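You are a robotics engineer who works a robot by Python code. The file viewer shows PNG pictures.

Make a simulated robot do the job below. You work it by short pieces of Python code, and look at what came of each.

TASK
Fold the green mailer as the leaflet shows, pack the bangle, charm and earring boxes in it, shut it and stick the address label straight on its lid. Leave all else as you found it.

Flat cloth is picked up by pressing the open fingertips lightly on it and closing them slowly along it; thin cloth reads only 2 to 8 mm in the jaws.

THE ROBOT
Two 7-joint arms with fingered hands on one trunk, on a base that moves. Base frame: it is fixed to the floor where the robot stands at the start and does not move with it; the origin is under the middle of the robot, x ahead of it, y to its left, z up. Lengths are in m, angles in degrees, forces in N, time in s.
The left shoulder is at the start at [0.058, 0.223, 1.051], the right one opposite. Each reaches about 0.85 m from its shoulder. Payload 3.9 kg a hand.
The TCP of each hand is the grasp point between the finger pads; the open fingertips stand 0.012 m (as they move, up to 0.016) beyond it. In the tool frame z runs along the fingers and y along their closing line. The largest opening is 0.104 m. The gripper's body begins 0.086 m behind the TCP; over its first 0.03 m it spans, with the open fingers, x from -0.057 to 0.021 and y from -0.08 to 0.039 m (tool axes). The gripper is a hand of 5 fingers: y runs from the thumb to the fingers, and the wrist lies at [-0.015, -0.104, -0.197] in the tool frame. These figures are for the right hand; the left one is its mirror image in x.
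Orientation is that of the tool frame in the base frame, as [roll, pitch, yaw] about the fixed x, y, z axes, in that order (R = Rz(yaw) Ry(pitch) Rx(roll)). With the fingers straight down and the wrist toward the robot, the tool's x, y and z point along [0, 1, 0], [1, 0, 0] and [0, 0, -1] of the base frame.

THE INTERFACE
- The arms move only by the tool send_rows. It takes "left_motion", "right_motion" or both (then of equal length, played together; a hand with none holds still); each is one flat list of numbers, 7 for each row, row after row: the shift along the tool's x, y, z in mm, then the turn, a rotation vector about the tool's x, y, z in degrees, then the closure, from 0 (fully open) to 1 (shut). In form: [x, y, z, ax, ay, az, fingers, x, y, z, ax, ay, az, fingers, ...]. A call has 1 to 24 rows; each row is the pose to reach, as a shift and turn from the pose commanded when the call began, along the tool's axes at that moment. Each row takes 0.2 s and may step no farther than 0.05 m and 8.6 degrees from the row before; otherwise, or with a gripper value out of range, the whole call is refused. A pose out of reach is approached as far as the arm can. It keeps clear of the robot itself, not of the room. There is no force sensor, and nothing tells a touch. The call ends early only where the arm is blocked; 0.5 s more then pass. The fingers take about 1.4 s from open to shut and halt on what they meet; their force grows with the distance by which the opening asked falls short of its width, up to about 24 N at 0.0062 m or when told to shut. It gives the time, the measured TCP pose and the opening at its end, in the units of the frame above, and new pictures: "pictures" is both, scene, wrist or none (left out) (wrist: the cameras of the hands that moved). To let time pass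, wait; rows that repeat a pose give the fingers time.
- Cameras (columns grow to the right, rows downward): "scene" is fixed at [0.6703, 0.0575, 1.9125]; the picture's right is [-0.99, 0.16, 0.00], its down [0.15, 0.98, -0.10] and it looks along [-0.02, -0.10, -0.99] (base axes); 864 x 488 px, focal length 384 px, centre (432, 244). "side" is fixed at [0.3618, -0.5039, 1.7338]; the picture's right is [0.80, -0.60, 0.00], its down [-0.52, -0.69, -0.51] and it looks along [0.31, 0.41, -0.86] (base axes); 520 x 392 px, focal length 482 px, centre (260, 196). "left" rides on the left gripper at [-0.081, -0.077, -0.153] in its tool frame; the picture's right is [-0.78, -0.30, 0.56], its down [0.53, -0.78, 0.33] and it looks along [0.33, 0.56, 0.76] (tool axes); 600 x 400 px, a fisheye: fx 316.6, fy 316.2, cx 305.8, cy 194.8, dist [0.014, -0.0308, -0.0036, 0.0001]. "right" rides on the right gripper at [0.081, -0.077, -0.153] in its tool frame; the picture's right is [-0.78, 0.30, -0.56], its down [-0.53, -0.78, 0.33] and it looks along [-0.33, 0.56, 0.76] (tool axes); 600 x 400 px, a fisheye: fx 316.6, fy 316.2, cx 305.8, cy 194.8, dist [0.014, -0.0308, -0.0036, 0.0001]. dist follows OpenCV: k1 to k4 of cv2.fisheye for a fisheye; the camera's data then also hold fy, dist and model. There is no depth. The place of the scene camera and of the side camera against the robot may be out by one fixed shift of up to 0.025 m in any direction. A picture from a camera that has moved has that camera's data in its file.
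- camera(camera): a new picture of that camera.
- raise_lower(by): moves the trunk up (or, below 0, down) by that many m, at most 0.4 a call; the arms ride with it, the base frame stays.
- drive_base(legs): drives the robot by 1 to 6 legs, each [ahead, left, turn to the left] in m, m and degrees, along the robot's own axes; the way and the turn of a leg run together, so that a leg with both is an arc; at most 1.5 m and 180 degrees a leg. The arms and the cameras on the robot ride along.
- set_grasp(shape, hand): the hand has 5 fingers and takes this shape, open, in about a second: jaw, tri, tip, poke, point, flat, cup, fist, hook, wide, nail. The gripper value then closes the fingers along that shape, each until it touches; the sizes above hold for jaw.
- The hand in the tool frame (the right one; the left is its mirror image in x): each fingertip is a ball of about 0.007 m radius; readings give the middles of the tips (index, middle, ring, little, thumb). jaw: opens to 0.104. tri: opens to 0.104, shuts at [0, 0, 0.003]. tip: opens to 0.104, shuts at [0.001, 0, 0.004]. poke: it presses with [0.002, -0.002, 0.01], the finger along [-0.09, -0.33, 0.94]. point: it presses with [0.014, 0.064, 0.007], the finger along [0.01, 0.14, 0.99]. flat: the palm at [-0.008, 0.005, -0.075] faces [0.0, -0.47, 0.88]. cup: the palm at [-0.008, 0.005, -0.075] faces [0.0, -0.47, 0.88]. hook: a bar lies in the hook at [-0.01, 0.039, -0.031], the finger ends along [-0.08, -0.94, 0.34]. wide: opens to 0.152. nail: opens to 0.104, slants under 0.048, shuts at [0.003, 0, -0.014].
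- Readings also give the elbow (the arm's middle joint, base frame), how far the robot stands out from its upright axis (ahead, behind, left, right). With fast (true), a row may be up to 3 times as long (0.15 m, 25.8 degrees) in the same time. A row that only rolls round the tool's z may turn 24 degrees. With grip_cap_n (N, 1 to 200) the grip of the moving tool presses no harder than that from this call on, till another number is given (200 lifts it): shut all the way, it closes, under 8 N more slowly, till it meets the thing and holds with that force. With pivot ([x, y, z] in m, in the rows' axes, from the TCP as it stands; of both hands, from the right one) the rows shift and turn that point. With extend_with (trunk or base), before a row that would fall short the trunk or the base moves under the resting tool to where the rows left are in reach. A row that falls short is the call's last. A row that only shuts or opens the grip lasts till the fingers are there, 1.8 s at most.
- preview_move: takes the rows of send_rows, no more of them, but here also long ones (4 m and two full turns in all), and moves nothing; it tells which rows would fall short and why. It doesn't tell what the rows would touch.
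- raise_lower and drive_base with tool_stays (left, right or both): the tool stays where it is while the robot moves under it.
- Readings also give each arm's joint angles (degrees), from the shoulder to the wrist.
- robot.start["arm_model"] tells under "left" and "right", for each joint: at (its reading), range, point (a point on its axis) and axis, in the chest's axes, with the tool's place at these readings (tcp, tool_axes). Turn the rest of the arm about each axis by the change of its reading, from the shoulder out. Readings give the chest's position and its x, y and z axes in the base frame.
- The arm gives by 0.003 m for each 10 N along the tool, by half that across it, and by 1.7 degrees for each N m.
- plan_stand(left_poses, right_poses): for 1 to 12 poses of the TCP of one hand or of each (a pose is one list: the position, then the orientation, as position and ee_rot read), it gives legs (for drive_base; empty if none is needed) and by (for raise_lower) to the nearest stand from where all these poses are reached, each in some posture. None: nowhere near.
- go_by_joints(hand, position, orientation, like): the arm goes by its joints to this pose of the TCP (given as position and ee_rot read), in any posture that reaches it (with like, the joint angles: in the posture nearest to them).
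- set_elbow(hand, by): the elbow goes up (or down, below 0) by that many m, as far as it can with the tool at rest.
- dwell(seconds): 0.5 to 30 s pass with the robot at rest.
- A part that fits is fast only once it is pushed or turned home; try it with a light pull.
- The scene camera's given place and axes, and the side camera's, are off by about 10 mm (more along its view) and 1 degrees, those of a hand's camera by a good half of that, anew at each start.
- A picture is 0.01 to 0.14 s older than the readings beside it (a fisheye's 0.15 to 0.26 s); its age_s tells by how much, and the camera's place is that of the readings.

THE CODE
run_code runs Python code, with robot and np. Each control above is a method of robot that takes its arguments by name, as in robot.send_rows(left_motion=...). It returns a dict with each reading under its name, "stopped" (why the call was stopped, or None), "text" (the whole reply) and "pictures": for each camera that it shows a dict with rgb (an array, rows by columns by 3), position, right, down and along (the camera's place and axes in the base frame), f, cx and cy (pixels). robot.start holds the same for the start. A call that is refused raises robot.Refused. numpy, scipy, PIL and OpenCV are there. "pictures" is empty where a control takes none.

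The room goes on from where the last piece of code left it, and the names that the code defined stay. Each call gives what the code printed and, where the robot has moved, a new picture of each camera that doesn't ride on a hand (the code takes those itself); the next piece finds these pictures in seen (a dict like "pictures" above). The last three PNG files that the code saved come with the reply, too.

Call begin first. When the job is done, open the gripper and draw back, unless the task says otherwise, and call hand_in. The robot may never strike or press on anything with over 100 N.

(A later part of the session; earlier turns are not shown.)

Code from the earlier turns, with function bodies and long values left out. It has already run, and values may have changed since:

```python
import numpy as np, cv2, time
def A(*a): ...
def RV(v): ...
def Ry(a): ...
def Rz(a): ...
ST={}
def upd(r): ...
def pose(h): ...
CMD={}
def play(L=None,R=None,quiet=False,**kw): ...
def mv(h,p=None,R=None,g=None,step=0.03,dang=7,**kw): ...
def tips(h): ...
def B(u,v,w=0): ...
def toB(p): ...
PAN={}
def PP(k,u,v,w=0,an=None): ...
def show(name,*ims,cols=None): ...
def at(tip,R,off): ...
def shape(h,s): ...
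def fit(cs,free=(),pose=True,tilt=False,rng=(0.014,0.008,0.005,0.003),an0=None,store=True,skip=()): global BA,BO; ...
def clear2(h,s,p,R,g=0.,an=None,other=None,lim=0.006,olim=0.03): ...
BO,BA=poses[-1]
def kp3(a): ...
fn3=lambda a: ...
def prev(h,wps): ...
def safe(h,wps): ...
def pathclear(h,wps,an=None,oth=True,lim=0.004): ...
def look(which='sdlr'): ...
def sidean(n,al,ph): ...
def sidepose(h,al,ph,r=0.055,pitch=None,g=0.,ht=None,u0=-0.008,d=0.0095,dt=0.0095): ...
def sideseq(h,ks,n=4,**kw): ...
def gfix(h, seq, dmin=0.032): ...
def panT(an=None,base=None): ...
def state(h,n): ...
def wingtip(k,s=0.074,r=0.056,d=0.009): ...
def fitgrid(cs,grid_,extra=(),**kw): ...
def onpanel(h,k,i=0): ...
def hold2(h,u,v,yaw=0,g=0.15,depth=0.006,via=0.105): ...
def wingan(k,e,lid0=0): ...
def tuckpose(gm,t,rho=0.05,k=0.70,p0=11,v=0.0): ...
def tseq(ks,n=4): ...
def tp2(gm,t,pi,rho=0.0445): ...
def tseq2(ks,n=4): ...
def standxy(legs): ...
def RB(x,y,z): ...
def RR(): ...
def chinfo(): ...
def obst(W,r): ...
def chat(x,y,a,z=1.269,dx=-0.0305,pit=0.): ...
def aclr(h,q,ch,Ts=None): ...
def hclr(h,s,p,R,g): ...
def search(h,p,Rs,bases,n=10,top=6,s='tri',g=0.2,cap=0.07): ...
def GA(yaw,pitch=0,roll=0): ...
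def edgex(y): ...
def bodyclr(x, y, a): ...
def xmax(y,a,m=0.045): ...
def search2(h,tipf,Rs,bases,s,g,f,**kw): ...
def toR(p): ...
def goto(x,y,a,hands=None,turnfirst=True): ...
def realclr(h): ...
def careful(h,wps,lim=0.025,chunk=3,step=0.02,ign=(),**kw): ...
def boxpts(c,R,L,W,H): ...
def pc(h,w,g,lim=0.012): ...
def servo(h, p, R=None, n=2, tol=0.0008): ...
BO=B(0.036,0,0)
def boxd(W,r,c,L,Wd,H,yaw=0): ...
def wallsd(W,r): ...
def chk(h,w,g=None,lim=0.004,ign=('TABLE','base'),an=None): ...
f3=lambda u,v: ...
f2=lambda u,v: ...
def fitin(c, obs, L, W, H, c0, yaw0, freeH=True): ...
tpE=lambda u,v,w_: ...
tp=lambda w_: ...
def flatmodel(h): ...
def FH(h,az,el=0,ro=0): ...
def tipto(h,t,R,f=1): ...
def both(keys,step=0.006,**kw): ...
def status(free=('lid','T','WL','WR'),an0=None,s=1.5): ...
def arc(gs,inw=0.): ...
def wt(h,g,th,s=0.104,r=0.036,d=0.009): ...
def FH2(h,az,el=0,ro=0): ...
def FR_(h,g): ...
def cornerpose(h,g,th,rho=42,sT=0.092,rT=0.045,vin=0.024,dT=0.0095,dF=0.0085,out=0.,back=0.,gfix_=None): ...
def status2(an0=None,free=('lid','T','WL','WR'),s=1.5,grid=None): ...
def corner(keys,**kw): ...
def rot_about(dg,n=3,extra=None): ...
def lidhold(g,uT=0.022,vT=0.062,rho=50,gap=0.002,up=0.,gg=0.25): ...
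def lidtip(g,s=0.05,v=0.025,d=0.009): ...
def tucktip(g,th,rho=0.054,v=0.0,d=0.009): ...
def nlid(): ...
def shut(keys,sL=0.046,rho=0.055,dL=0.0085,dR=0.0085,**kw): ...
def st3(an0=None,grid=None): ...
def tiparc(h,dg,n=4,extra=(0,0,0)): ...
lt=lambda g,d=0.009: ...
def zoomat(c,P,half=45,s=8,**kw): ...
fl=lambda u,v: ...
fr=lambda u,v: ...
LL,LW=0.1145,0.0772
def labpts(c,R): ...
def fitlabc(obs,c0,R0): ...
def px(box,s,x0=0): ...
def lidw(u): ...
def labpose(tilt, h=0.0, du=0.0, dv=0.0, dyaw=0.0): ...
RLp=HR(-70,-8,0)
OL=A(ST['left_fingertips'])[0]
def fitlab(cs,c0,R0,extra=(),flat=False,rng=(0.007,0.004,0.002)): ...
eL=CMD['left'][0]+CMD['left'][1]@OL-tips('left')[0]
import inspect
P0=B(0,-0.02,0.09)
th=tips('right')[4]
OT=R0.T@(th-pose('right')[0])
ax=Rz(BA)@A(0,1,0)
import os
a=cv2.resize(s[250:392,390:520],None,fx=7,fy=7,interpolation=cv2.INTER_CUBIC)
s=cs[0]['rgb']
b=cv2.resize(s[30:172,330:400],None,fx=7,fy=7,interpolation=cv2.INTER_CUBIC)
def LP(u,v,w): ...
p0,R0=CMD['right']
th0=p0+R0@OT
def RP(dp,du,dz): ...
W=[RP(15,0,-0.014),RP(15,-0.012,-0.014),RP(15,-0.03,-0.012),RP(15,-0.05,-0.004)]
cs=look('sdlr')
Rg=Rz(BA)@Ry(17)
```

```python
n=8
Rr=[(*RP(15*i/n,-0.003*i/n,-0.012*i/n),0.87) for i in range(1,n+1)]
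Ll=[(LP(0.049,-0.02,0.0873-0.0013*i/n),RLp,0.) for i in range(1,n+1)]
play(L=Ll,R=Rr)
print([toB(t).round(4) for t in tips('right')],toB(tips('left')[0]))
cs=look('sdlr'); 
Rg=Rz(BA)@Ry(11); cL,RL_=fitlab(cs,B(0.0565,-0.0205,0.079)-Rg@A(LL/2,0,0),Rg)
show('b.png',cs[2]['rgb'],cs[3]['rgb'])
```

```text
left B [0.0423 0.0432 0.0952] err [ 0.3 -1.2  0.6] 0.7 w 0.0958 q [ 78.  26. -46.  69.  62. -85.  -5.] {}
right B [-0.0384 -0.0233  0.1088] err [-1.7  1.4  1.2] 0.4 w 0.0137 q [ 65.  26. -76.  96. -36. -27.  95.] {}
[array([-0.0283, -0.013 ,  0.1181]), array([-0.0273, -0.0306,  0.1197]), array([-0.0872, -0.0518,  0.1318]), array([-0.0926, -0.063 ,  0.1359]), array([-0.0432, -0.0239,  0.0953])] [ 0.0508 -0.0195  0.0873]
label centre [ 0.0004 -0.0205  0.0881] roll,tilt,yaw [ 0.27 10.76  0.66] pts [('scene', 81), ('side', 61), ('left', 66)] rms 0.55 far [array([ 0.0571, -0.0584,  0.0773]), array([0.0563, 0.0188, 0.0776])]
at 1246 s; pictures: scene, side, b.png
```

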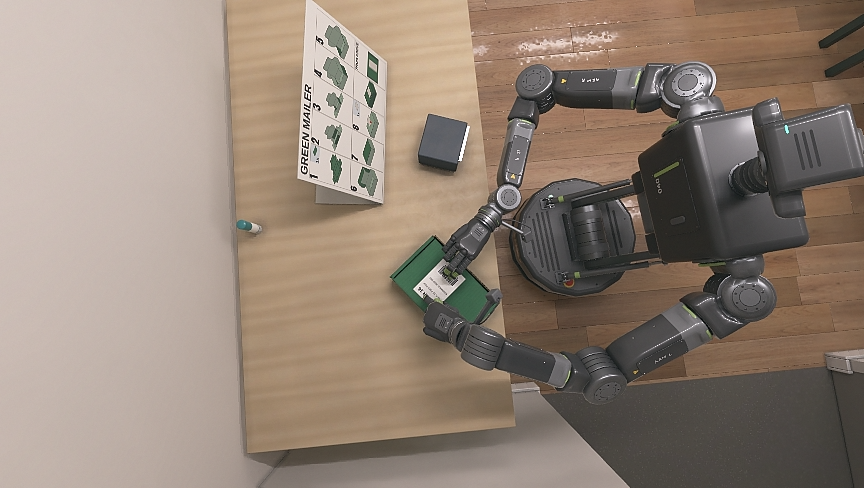

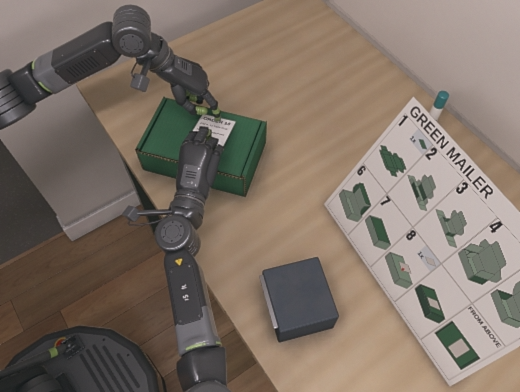

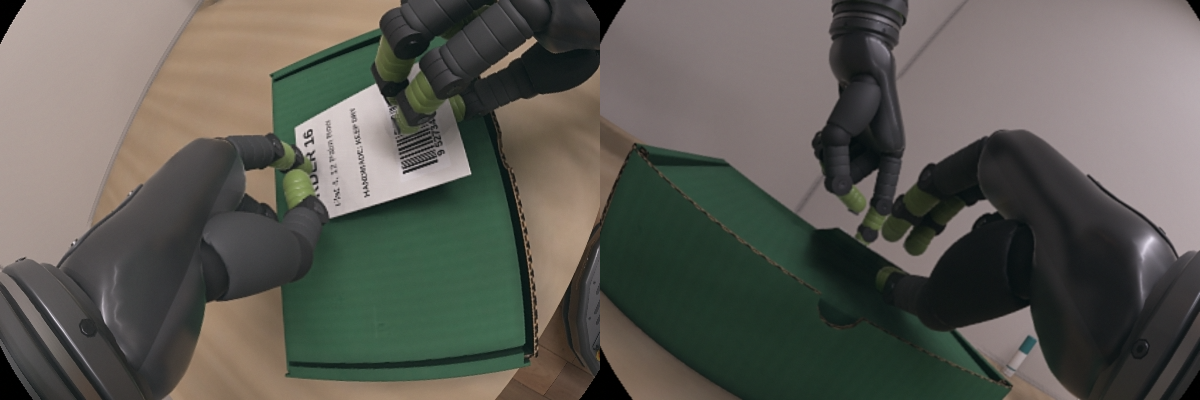

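```python
play(L=[(LP(0.049,-0.02,0.0852),RLp,0.),(LP(0.049,-0.02,0.0845),RLp,0.)])
print(toB(tips('left')[0]))
n=10
Rr=[(*RP(15,-0.003-0.027*i/n,-0.012),0.87) for i in range(1,n+1)]
Ll=[(LP(0.049,-0.02,0.0845-0.0013*i/n),RLp,0.) for i in range(1,n+1)]
play(L=Ll,R=Rr)
print([toB(t).round(4) for t in tips('right')],toB(tips('left')[0]))
cs=look('sdlr'); 
Rg=Rz(BA)@Ry(-2); cL,RL_=fitlab(cs,B(0.0,-0.0205,0.077),Rg)
show('b.png',cs[2]['rgb'],cs[3]['rgb'])
```

```text
left B [0.0417 0.0441 0.0941] err [-0.7 -0.9  1. ] 0.7 w 0.0962 q [ 77.  26. -46.  69.  62. -85.  -5.] {}
[ 0.0509 -0.0203  0.0868]
left B [0.0402 0.0424 0.0918] err [-0.9 -3.1  0. ] 0.8 w 0.0962 q [ 77.  26. -46.  70.  62. -85.  -5.] {}
right B [-0.0658 -0.0238  0.1075] err [-1.6  0.8 -0.1] 0.4 w 0.013 q [ 63.  30. -76. 102. -36. -29.  94.] {}
[array([-0.0556, -0.0136,  0.1168]), array([-0.0546, -0.0311,  0.1184]), array([-0.1147, -0.0521,  0.1305]), array([-0.1201, -0.0633,  0.1346]), array([-0.0703, -0.0245,  0.0943])] [ 0.0479 -0.0201  0.084 ]
label centre [-0.0022 -0.0206  0.0764] roll,tilt,yaw [ 1.21 -2.11  1.1 ] pts [('scene', 94), ('side', 80), ('left', 83), ('right', 58)] rms 0.87 far [array([ 0.0558, -0.0581,  0.0777]), array([0.0542, 0.0191, 0.0793])]
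at 1251 s; pictures: scene, side, b.png
```

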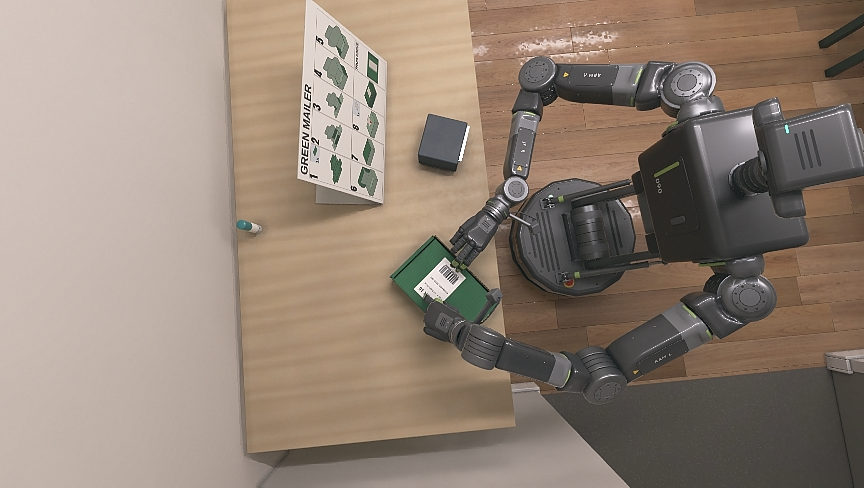

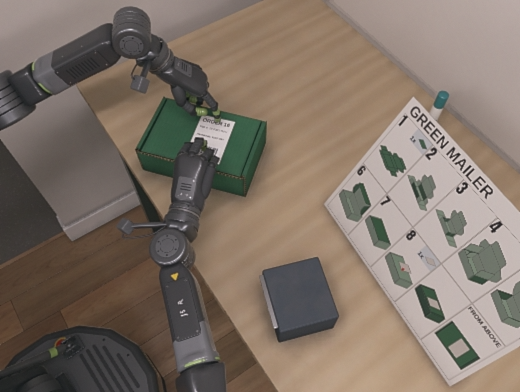

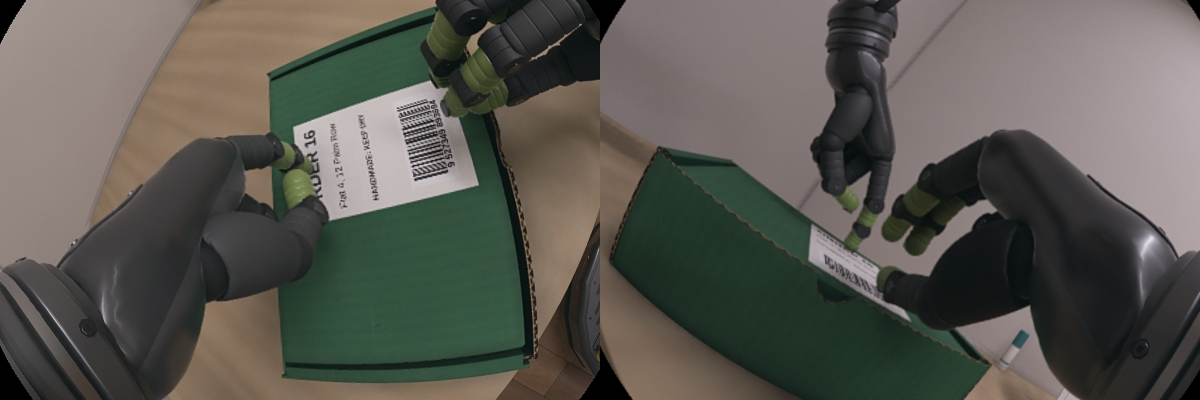

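```python
p,R=CMD['right']
W=[(p+Rz(BA)@A(-0.01,0,0.02),R),(p+Rz(BA)@A(-0.04,-0.02,0.08),R),(p+Rz(BA)@A(-0.06,-0.05,0.13),R)]
chk('right',W); careful('right',W)
# firm press at the pinned spot, then lift
play(L=[(LP(0.049,-0.02,0.082),RLp,0.)]*3)
print(toB(tips('left')[0]))
play(L=[(LP(0.049,-0.02,w),RLp,0.) for w in (0.086,0.095,0.11,0.13)])
cs=look('sdlr')
fit(cs,[])
cL,RL_=fitlab(cs,cL,RL_)
show('b.png',cs[2]['rgb'],cs[3]['rgb'])
show('a.png',zoomat(cs[0],P0,60,7),zoomat(cs[1],P0,75,5))
```

```text
right at [ 0.599  -0.0505  1.0785] q [ 85.  47. -80. 117. -10. -30.  88.] elbow [0.3199, -0.4833, 1.069] {} chest z 1.113
left B [0.0401 0.043  0.0916] err [-1.3 -2.7  1. ] 0.7 w 0.0 q [ 77.  26. -46.  70.  62. -85.  -5.] {}
[ 0.0478 -0.021   0.0842]
left B [0.0395 0.0433 0.1366] err [-2.  -2.8 -2. ] 0.1 w 0.0 q [ 82.  25. -47.  68.  64. -89.  -4.] {}
fit [0.6574 0.0834] 35.64  {} inl 1527 / 1827
label centre [-0.0011 -0.02    0.0752] roll,tilt,yaw [ 0.45 -2.22  1.49] pts [('scene', 101), ('side', 60), ('left', 122), ('right', 124)] rms 0.72 far [array([ 0.0571, -0.0571,  0.0771]), array([0.0551, 0.0201, 0.0777])]
scene box (378, 224)
side box (134, 58)
at 1258 s; pictures: scene, side, b.png, a.png
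```

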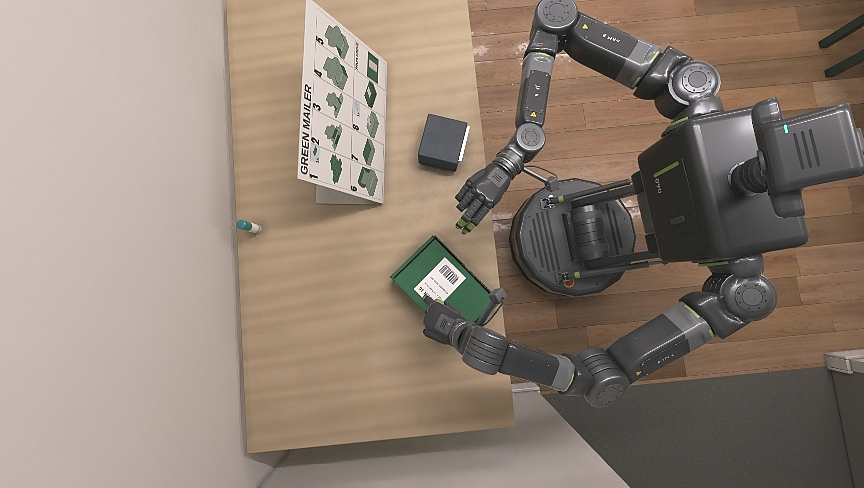

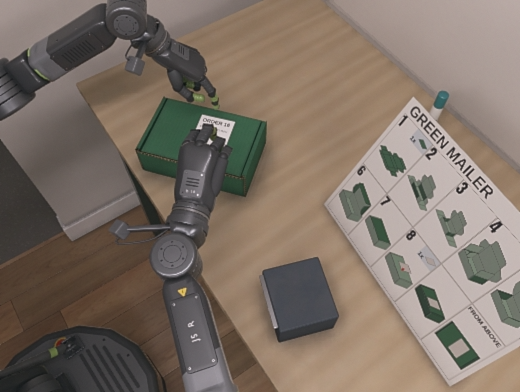

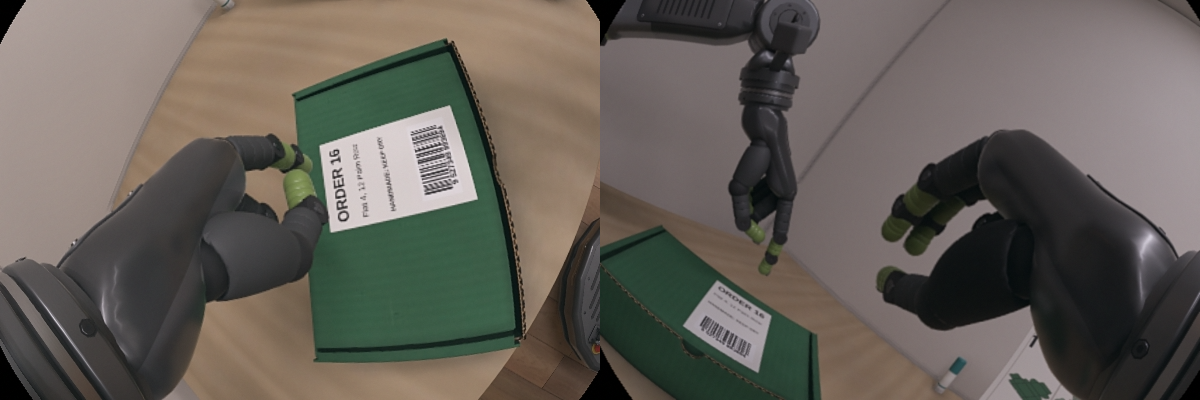

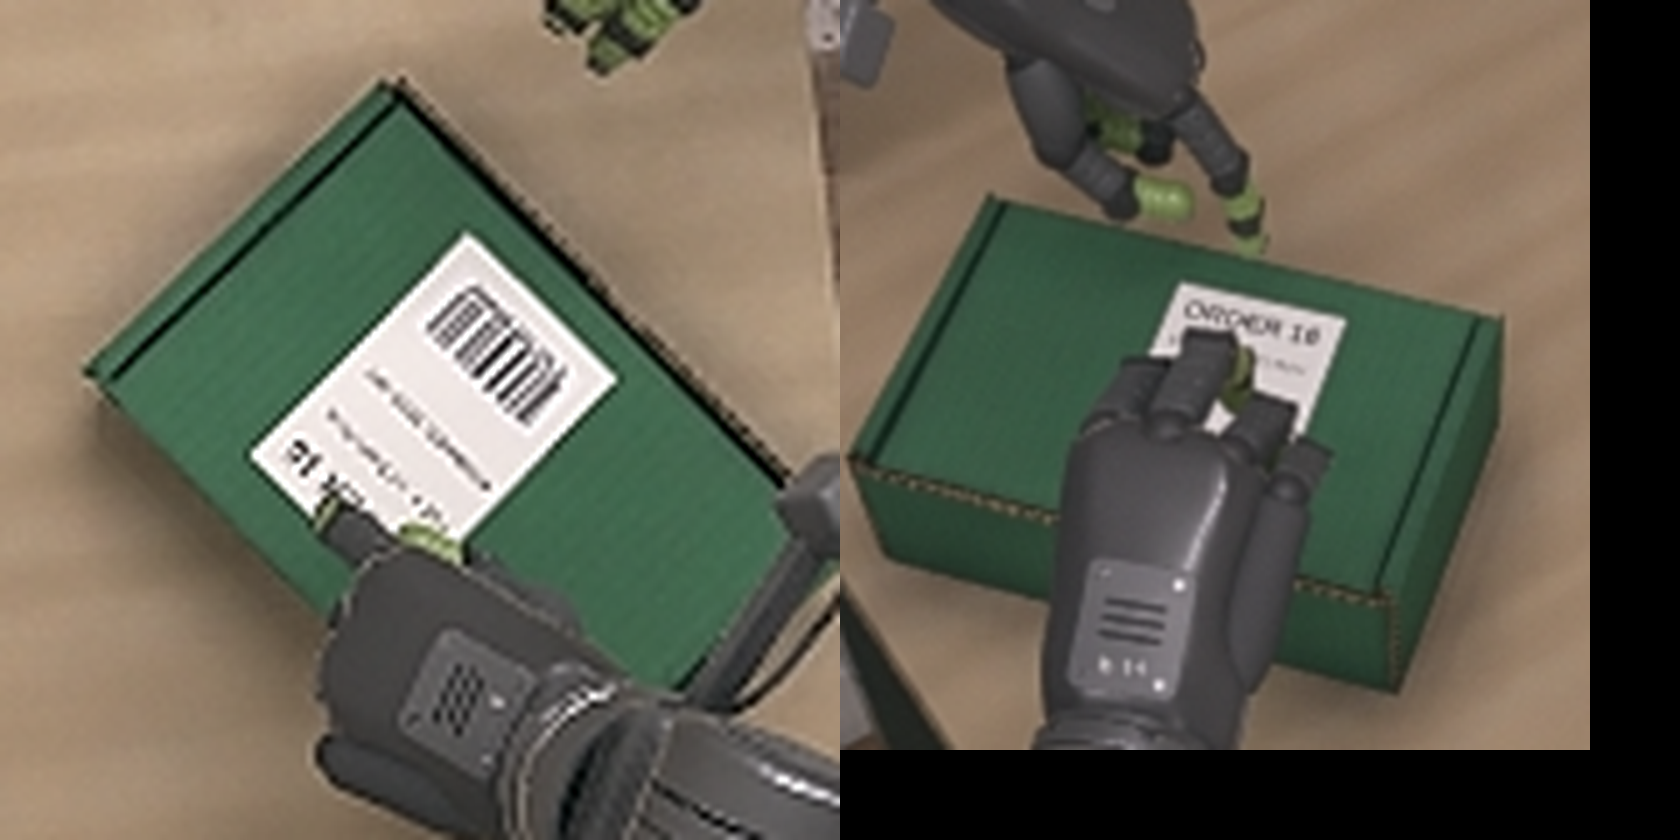

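```python
def press(u,v,pre=(0.001,-0.001,-0.0025)):
    w0=lidw(u)+0.0062
    p=LP(u,v,w0+0.012); chk('left',[(p,RLp)],lim=0.002)
    mv('left',p,RLp,quiet=True)
    o=[toB(tips('left')[0])[2]-(w0+0.012)]
    for d in pre:
        play(L=[(LP(u,v,w0+d),RLp,0.)]*2,quiet=True); o.append(toB(tips('left')[0])[2]-w0)
    upd(robot.dwell(seconds=0.8)); t=toB(tips('left')[0])
    print((u,v),'free err, tip rel. contact (mm):',(A(o)*1000).round(1),'tip',t.round(4),ST['stopped'])
    play(L=[(LP(u,v,w0+d),RLp,0.) for d in (0.003,0.014)],quiet=True)
print(clear2('left','point',LP(0,-0.02,lidw(0)+0.004),RLp,0.,lim=0.012))
press(0,-0.02,(0.002,0,-0.002,-0.0035))
cs=look('sdlr'); fit(cs,[]); cL,RL_=fitlab(cs,cL,RL_)
show('b.png',cs[2]['rgb'],cs[3]['rgb'])
```

```text
{'lid:idx': 3, 'lid:idxtip': -4}
(0, -0.02) free err, tip rel. contact (mm): [-1.4  1.8  0.3 -1.3 -1.2] tip [ 0.0005 -0.0223  0.0817] None
fit [0.6573 0.0834] 35.74  {} inl 1601 / 1852
label centre [-0.0022 -0.0201  0.0757] roll,tilt,yaw [ 0.43 -2.16  1.21] pts [('scene', 101), ('side', 45), ('left', 79), ('right', 117)] rms 0.62 far [array([ 0.0558, -0.0575,  0.0776]), array([0.0542, 0.0197, 0.0781])]
at 1264 s; pictures: scene, side, b.png
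```

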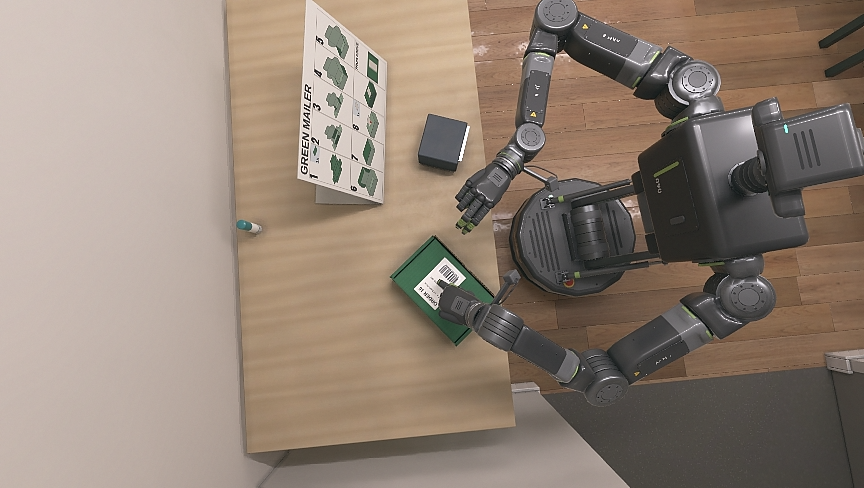

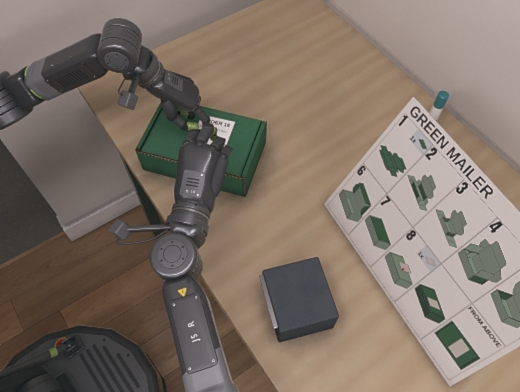

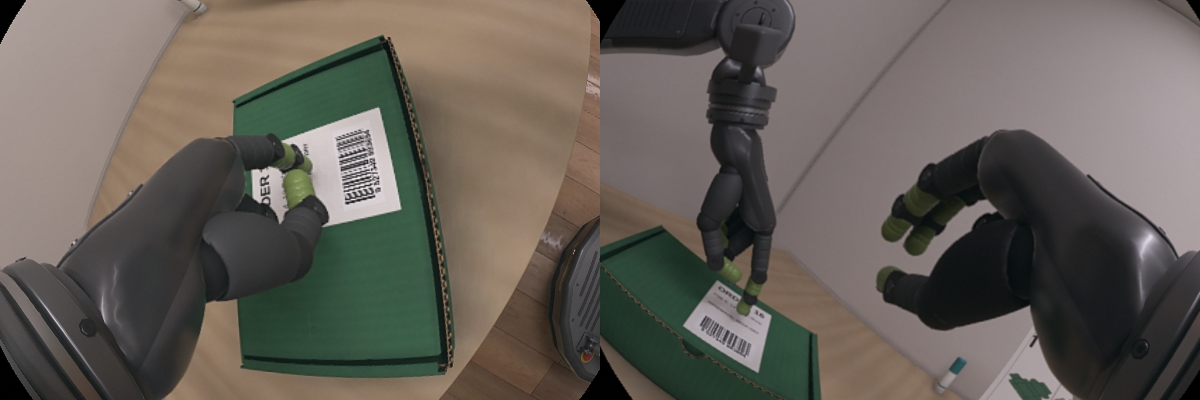

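```python
for u,v in [(0.040,0.004),(0.040,-0.044),(0.0,-0.046),(-0.042,-0.044),(-0.042,-0.02),(-0.042,0.004),(0.0,0.006)]:
    press(u,v,(0.001,-0.0015,-0.003))
mv('left',LP(0.0,0.02,0.14),RLp,quiet=True)
cs=look('sdlr'); fit(cs,[]); cL,RL_=fitlab(cs,cL,RL_)
show('b.png',cs[2]['rgb'],cs[3]['rgb'])
```

```text
(0.04, 0.004) free err, tip rel. contact (mm): [-1.2  0.1 -0.6  0.2] tip [0.0385 0.004  0.0844] None
(0.04, -0.044) free err, tip rel. contact (mm): [-2.1  0.7  0.4  0.5] tip [ 0.0387 -0.0432  0.0844] None
(0.0, -0.046) free err, tip rel. contact (mm): [-1.9  1.9  0.6  0.5] tip [-0.0008 -0.0449  0.0832] None
(-0.042, -0.044) free err, tip rel. contact (mm): [-0.3  2.4  1.   1.8] tip [-0.0439 -0.043   0.0818] None
(-0.042, -0.02) free err, tip rel. contact (mm): [-2.7  1.1  0.9  1. ] tip [-0.0436 -0.0212  0.0801] None
(-0.042, 0.004) free err, tip rel. contact (mm): [-0.4  0.3  0.8  0.5] tip [-0.0405  0.0049  0.0814] None
(0.0, 0.006) free err, tip rel. contact (mm): [ 0.   2.4 -0.1 -0.2] tip [0.0005 0.008  0.0841] None
fit [0.6575 0.0834] 35.83  {} inl 1665 / 1914
label centre [-0.0019 -0.0201  0.0757] roll,tilt,yaw [ 0.5  -2.2   1.31] pts [('scene', 123), ('side', 60), ('left', 97), ('right', 125)] rms 0.63 far [array([ 0.0562, -0.0574,  0.0776]), array([0.0544, 0.0198, 0.0782])]
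at 1298 s; pictures: scene, side, b.png
```

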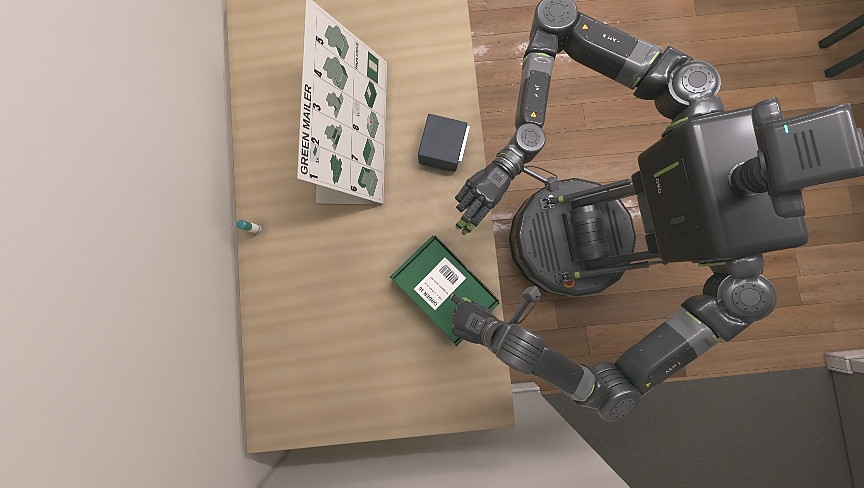

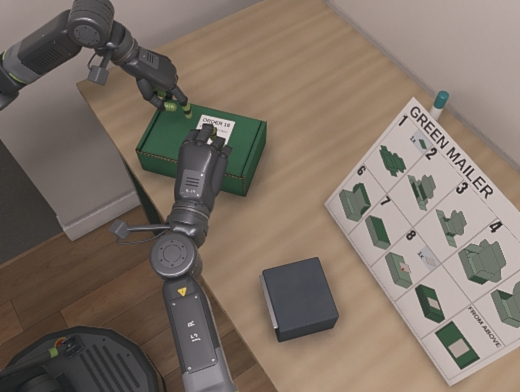

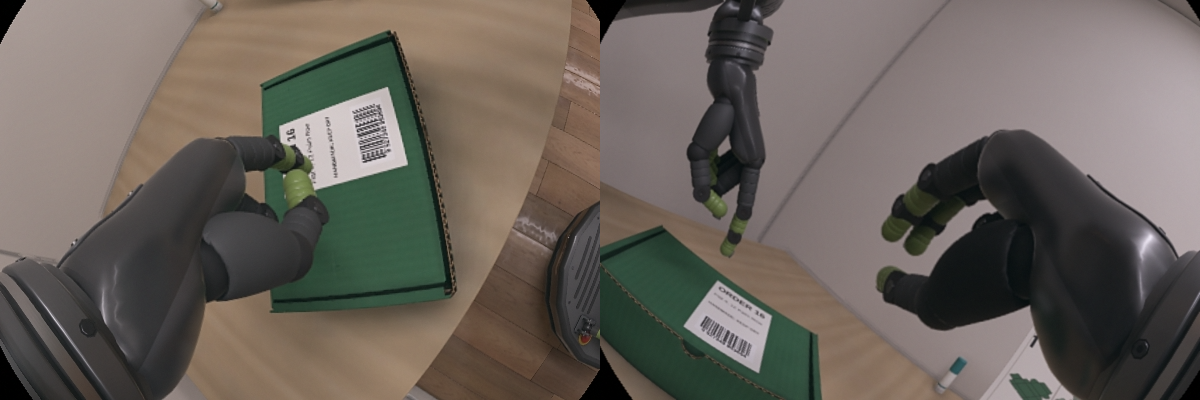

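```python
c_before=toB(cL).copy(); BO_b=A(BO).copy()
u,v=-0.004,-0.02; w0=lidw(u)+0.0062
mv('left',LP(u,v,w0+0.012),RLp,quiet=True)
play(L=[(LP(u,v,w0+d),RLp,0.) for d in (0.004,0.001,-0.0005,-0.0005)]); print(toB(tips('left')[0]))
play(L=[(LP(u+s,v,lidw(u+s)+0.0062-0.0005),RLp,0.) for s in (0.002,0.004,0.006,0.008,0.008)]); print(toB(tips('left')[0]))
play(L=[(LP(u+0.008,v,w0+d),RLp,0.) for d in (0.003,0.014)],quiet=True)
mv('left',LP(0.0,0.02,0.14),RLp,quiet=True)
cs=look('sdlr'); fit(cs,[]); cL,RL_=fitlab(cs,cL,RL_)
print('label vs box (mm)',((toB(cL)-c_before)*1000).round(1),'box (mm)',((A(BO)-BO_b)*1000).round(1))
show('b.png',cs[2]['rgb'],cs[3]['rgb'])
```

```text
left B [-0.0099  0.045   0.0906] err [0.1 0.9 0.1] 0.5 w 0.0961 q [ 74.  28. -47.  83.  62. -88.   5.] {}
[-0.0014 -0.0172  0.0819]
left B [-0.0049  0.0427  0.0917] err [-1.  -2.8  0.9] 0.4 w 0.0961 q [ 74.  28. -47.  81.  62. -87.   4.] {}
[ 0.0031 -0.0205  0.0846]
fit [0.6579 0.0831] 35.83  {} inl 1622 / 1918
label centre [-0.0023 -0.02    0.0764] roll,tilt,yaw [-0.19 -2.27  1.16] pts [('scene', 122), ('side', 60), ('left', 103), ('right', 126)] rms 0.88 far [array([ 0.0556, -0.0574,  0.0788]), array([0.0541, 0.0197, 0.0786])]
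label vs box (mm) [-0.4  0.1  0.7] box (mm) [ 0.3 -0.2  0. ]
at 1303 s; pictures: scene, side, b.png
```

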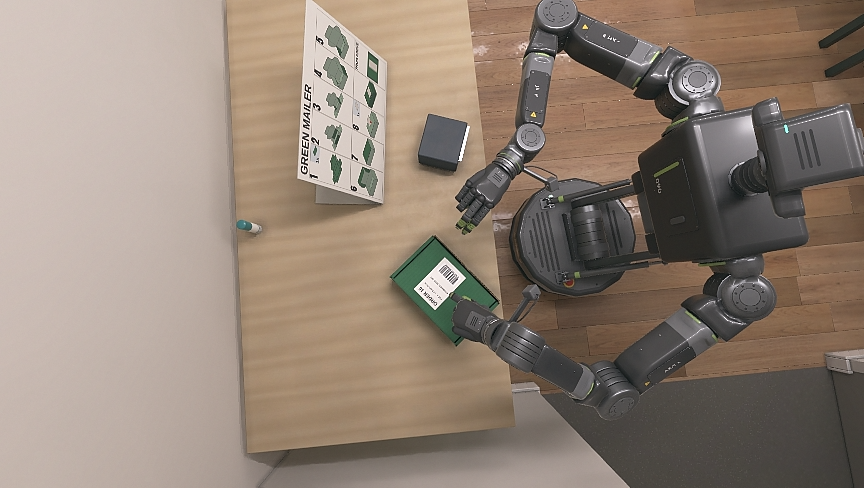

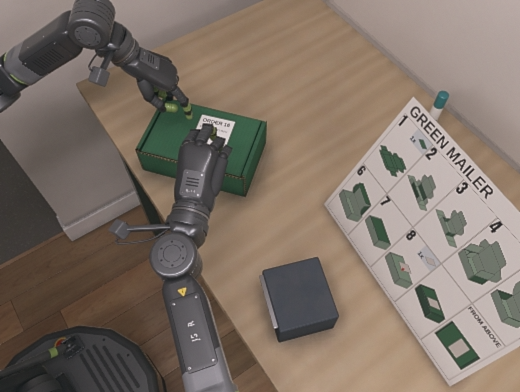

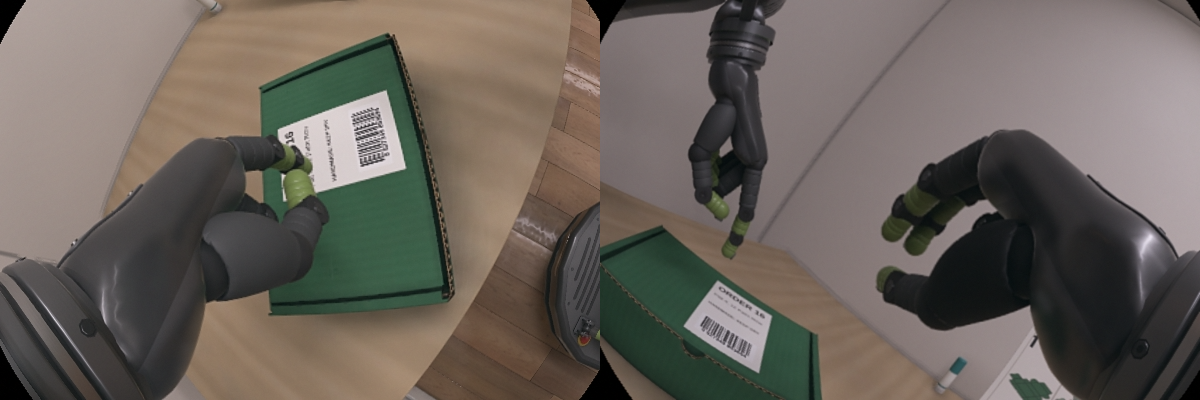

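```python
c_before=toB(cL).copy(); BO_b=A(BO).copy()
u,v=-0.006,-0.02; w0=lidw(u)+0.0062
mv('left',LP(u,v,w0+0.012),RLp,quiet=True)
play(L=[(LP(u,v,w0+d),RLp,0.) for d in (0.004,0.001,-0.0015,-0.002)]); print(toB(tips('left')[0]))
play(L=[(LP(u+s,v,lidw(u+s)+0.0062-0.002),RLp,0.) for s in (0.002,0.004,0.006,0.008,0.010,0.012,0.012)]); print(toB(tips('left')[0]))
play(L=[(LP(u+0.012,v,w0+d),RLp,0.) for d in (0.003,0.014)],quiet=True)
mv('left',LP(0.0,0.02,0.14),RLp,quiet=True)
cs=look('sdlr'); fit(cs,[]); fit(cs,[]); cL,RL_=fitlab(cs,B(*c_before),RL_)
print('label vs box (mm)',((toB(cL)-c_before)*1000).round(1),'box (mm)',((A(BO)-BO_b)*1000).round(1))
show('b.png',cs[2]['rgb'],cs[3]['rgb'])
```

```text
left B [-0.0136  0.043   0.0916] err [-0.1 -1.8  2.7] 0.6 w 0.0961 q [ 74.  29. -48.  84.  62. -87.   6.] {}
[-0.0057 -0.0195  0.0827]
left B [-0.0038  0.0413  0.0901] err [-0.9 -4.5  0.8] 0.9 w 0.0 q [ 74.  28. -48.  81.  62. -86.   3.] {}
[ 0.0046 -0.0236  0.0833]
fit [0.6581 0.0828] 35.83  {} inl 1622 / 1908
fit [0.6582 0.0828] 35.84  {} inl 1617 / 1915
label centre [-0.002  -0.0198  0.0765] roll,tilt,yaw [-0.28 -2.29  1.29] pts [('scene', 123), ('side', 61), ('left', 102), ('right', 126)] rms 0.87 far [array([ 0.0561, -0.0571,  0.079 ]), array([0.0544, 0.0201, 0.0786])]
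label vs box (mm) [0.4 0.2 0.1] box (mm) [ 0.3 -0.4  0. ]
at 1310 s; pictures: scene, side, b.png
```

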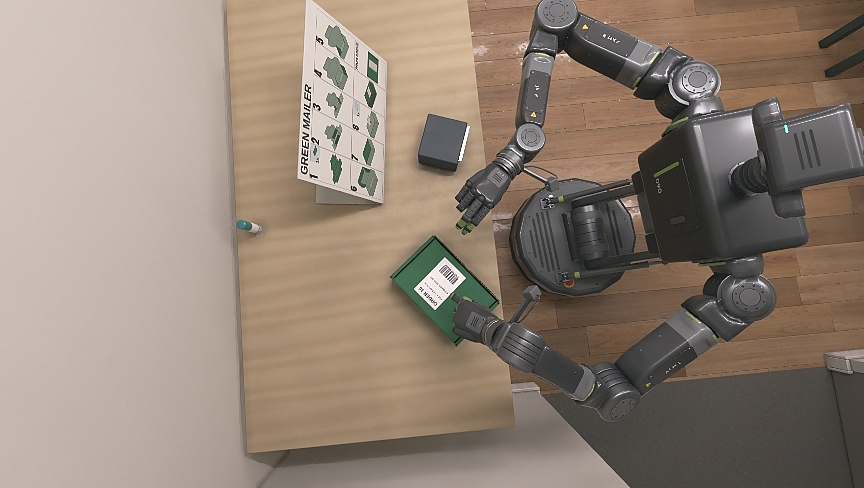

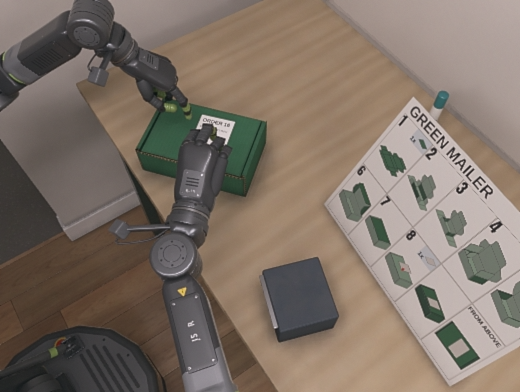

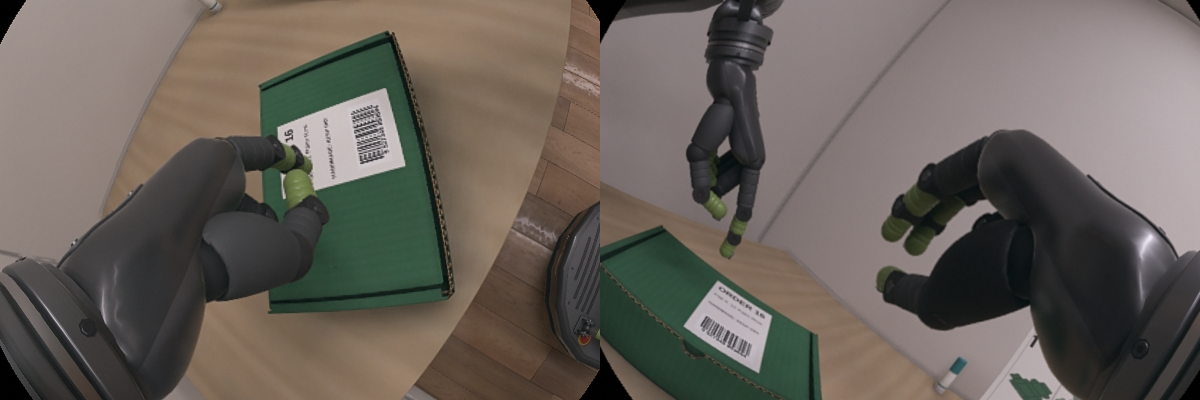

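```python
p,R=CMD['left']
W=[(p+A(-0.02,0.01,0.06),R),(p+A(-0.08,0.04,0.11),R)]
try:
    chk('left',W); careful('left',W)
except Exception as e: print('left',e)
p,R=CMD['right']
W=[(p+A(-0.05,-0.05,0.03),R)]
try:
    chk('right',W); careful('right',W)
except Exception as e: print('right',e)
mv('right',g=0.0)
print(pose('left')[0],pose('right')[0],ST['stands out'],ST['left_elbow'],ST['right_elbow'])
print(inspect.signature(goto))
```

```text
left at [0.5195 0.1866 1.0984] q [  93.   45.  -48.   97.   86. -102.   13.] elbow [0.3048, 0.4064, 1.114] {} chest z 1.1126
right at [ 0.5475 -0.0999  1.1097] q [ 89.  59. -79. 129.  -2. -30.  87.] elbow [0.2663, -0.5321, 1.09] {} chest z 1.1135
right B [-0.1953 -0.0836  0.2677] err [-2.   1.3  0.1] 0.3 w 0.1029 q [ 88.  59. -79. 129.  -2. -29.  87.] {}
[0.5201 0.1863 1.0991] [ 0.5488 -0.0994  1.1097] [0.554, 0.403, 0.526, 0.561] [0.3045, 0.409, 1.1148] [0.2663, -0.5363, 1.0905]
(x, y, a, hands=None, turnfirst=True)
at 1316 s; pictures: scene, side
```

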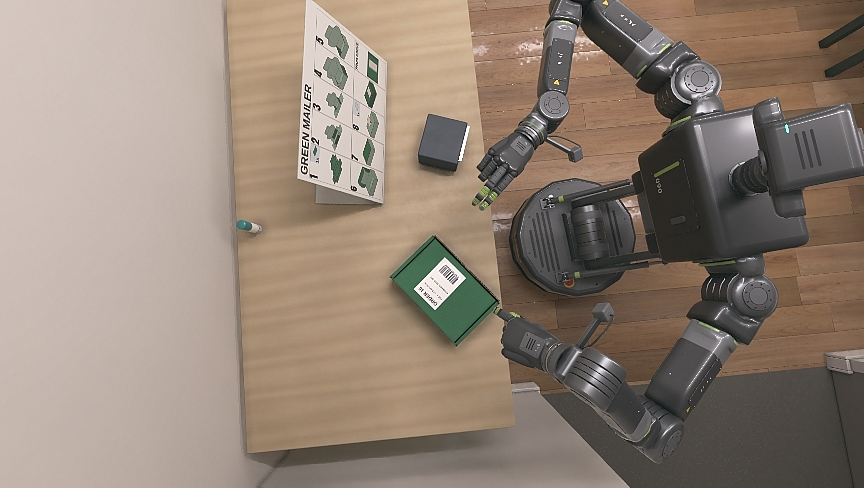

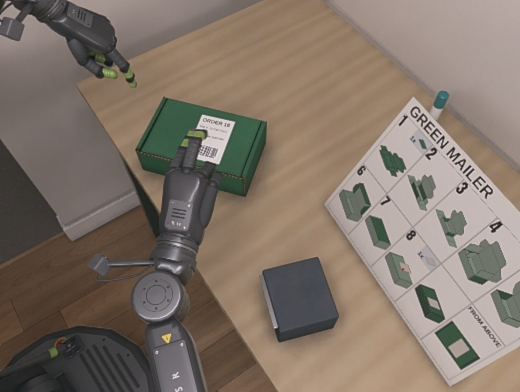

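```python
shape('left','jaw')
r=robot.drive_base(legs=[[-0.14,0,0]]); upd(r); print(r['stopped'],ST['robot x, y, heading'],ST['left_width'],ST['right_width'])
upd(robot.dwell(seconds=8))
cs=look('sd')
s0=robot.start['pictures']
print(s0.keys())
a=s0['scene']['rgb'][:,200:560]; b=cs[0]['rgb'][:,200:560]
d=np.clip(np.abs(a.astype(int)-b.astype(int))*3,0,255).astype(np.uint8)
show('a.png',*[cv2.resize(x,None,fx=1.8,fy=1.8,interpolation=cv2.INTER_CUBIC) for x in (a,b,d)])
fit(cs,[]); cL,RL_=fitlab(cs,cL,RL_,flat=True)
show('b.png',zoomat(cs[0],B(0,0,0.07),65,7),zoomat(cs[1],B(0,0,0.05),80,6))
```

```text
None [-0.1054, -0.0447, 1.4] 0.0976 0.1029
dict_keys(['scene', 'right', 'left', 'side'])
fit [0.6583 0.083 ] 35.73  {} inl 1050 / 1217
label centre [-0.0032 -0.0195  0.0765] roll,tilt,yaw [-0.27 -2.29  1.26] pts [('scene', 126), ('side', 126)] rms 0.48 far [array([ 0.0548, -0.0569,  0.0789]), array([0.0532, 0.0203, 0.0786])]
scene box (378, 224)
side box (122, 62)
at 1328 s; pictures: scene, side, a.png, b.png
```

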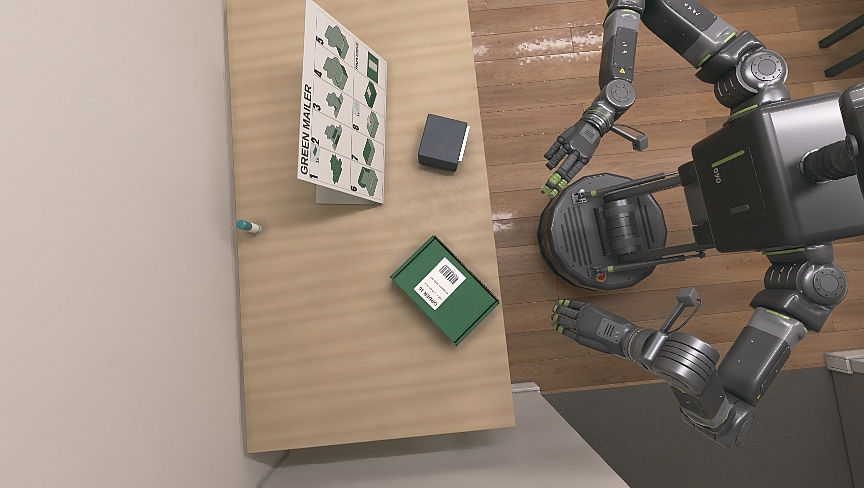

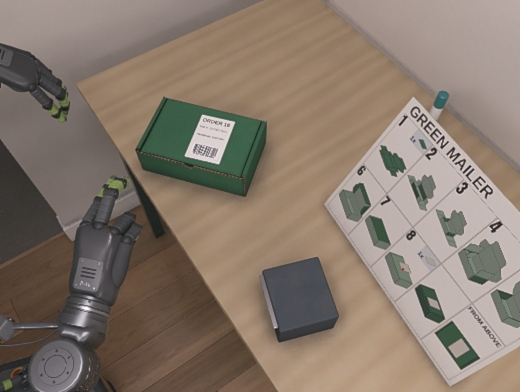

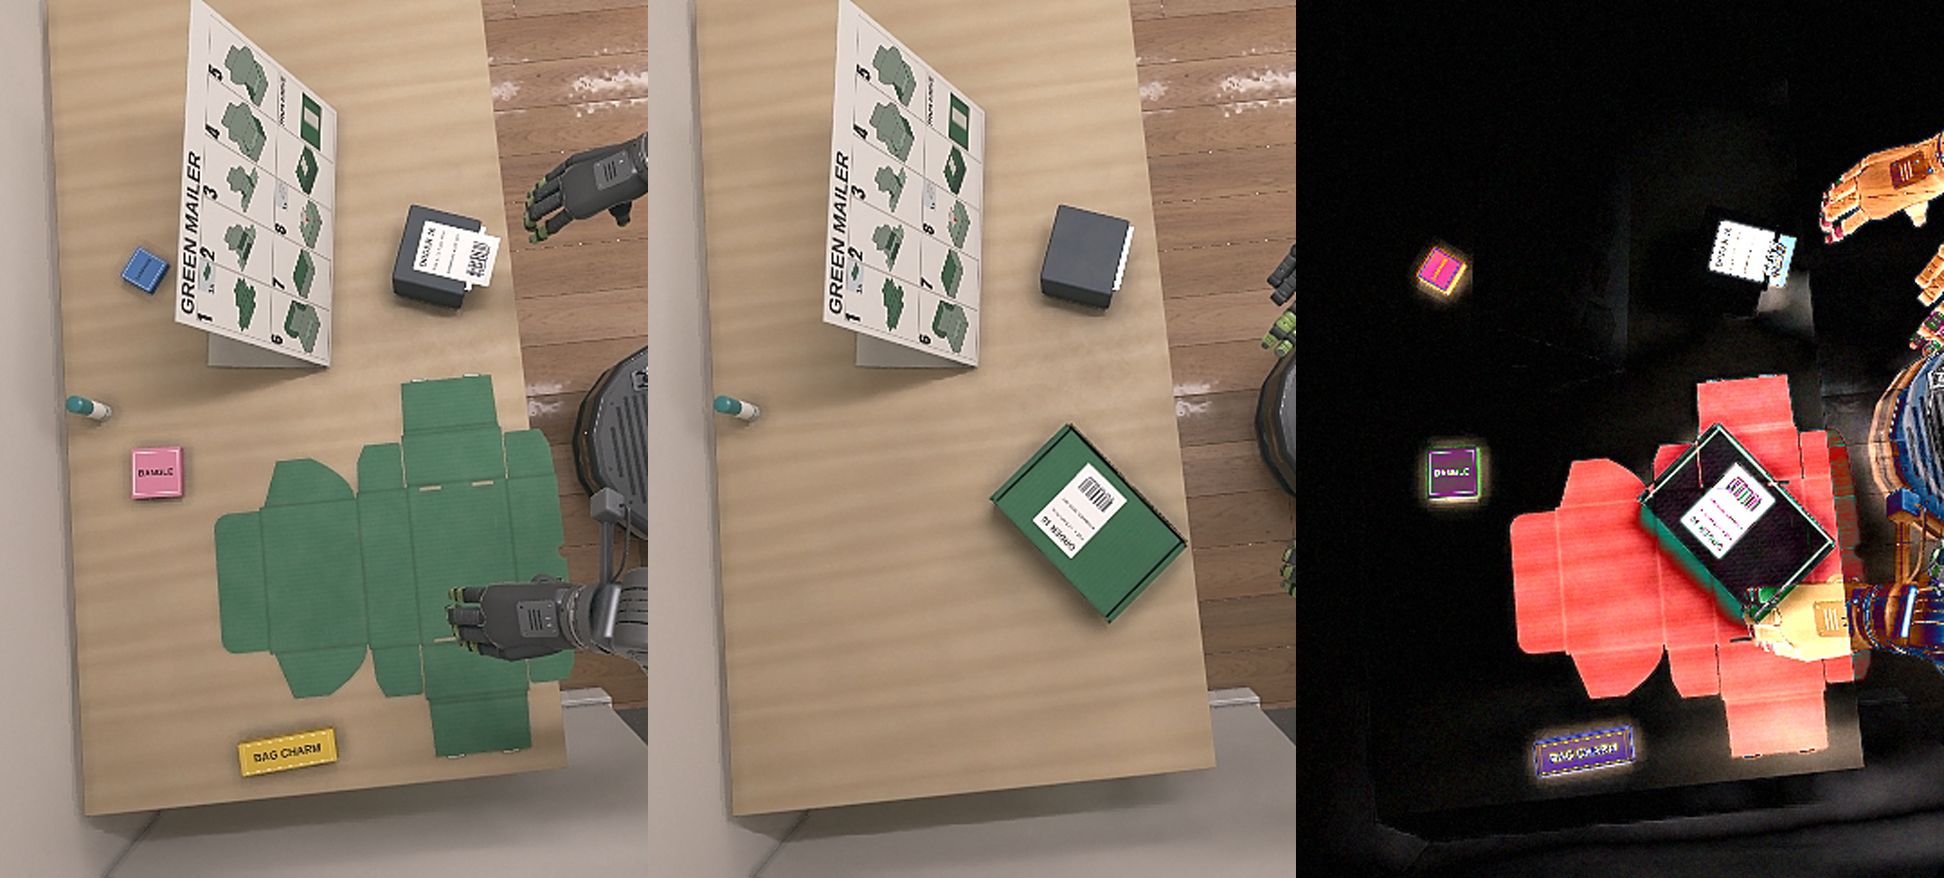

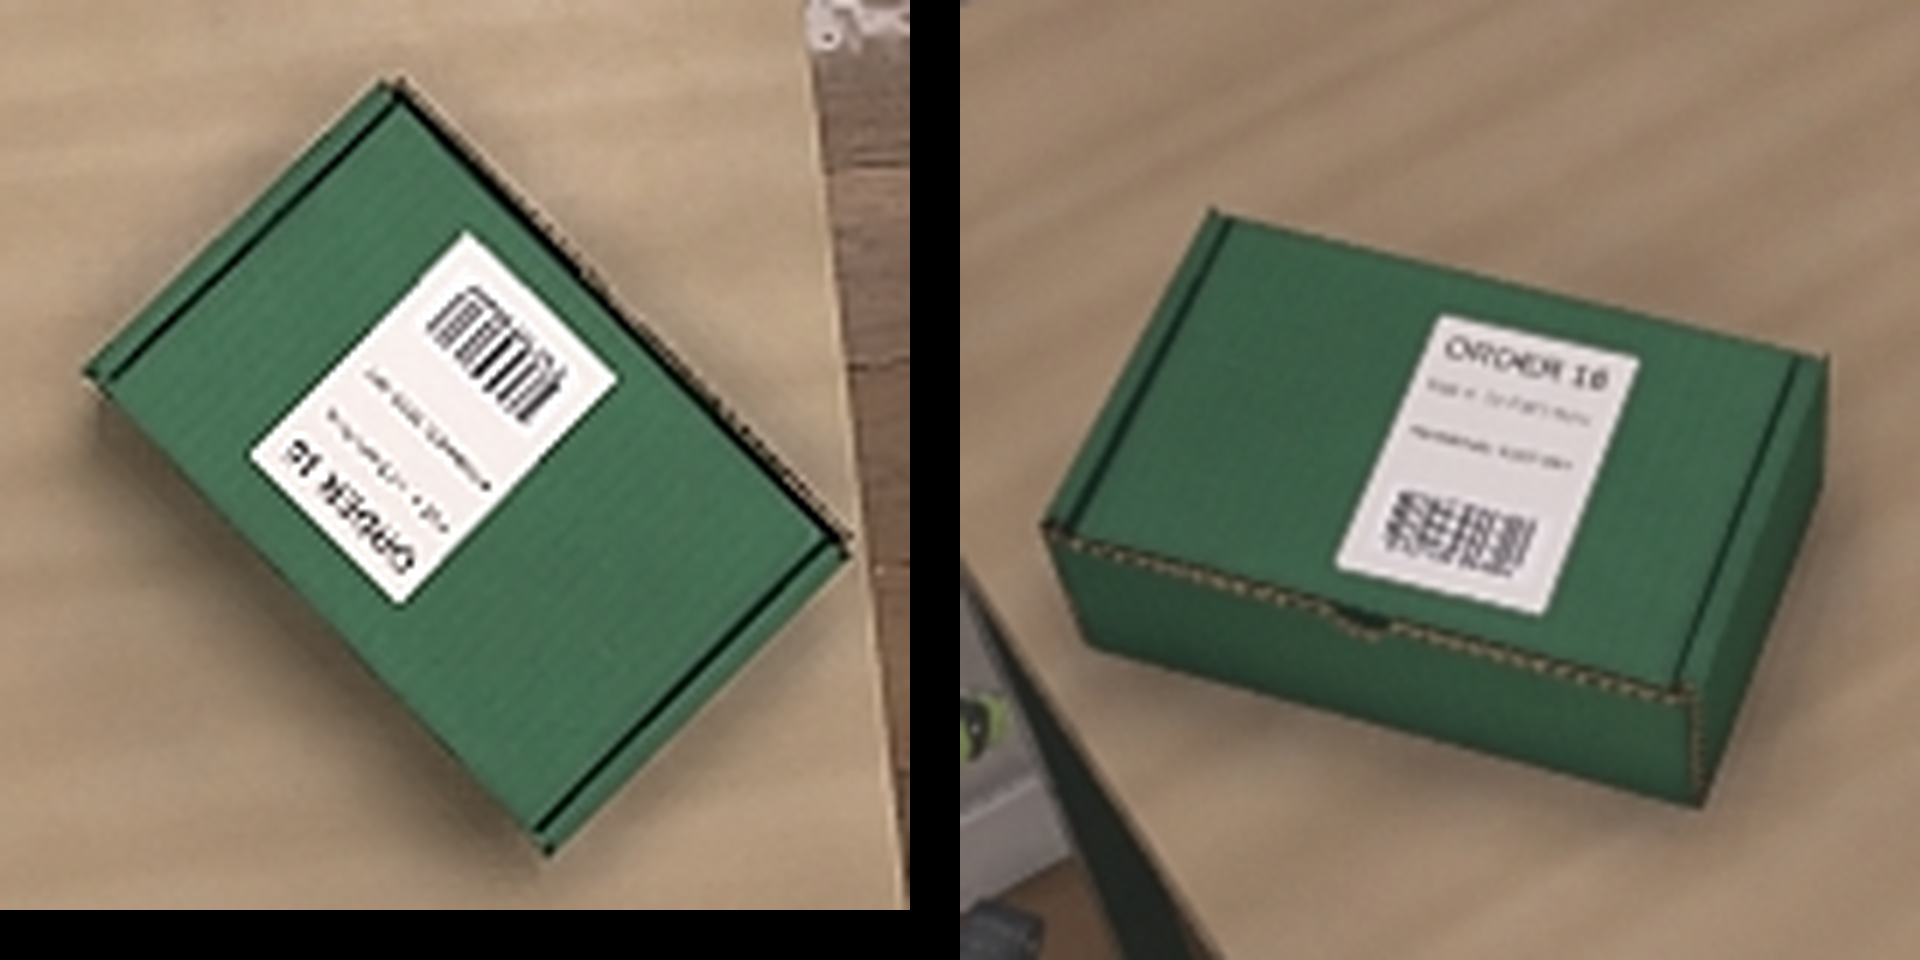

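Request:
hand_in()

```text
Handed in.
```

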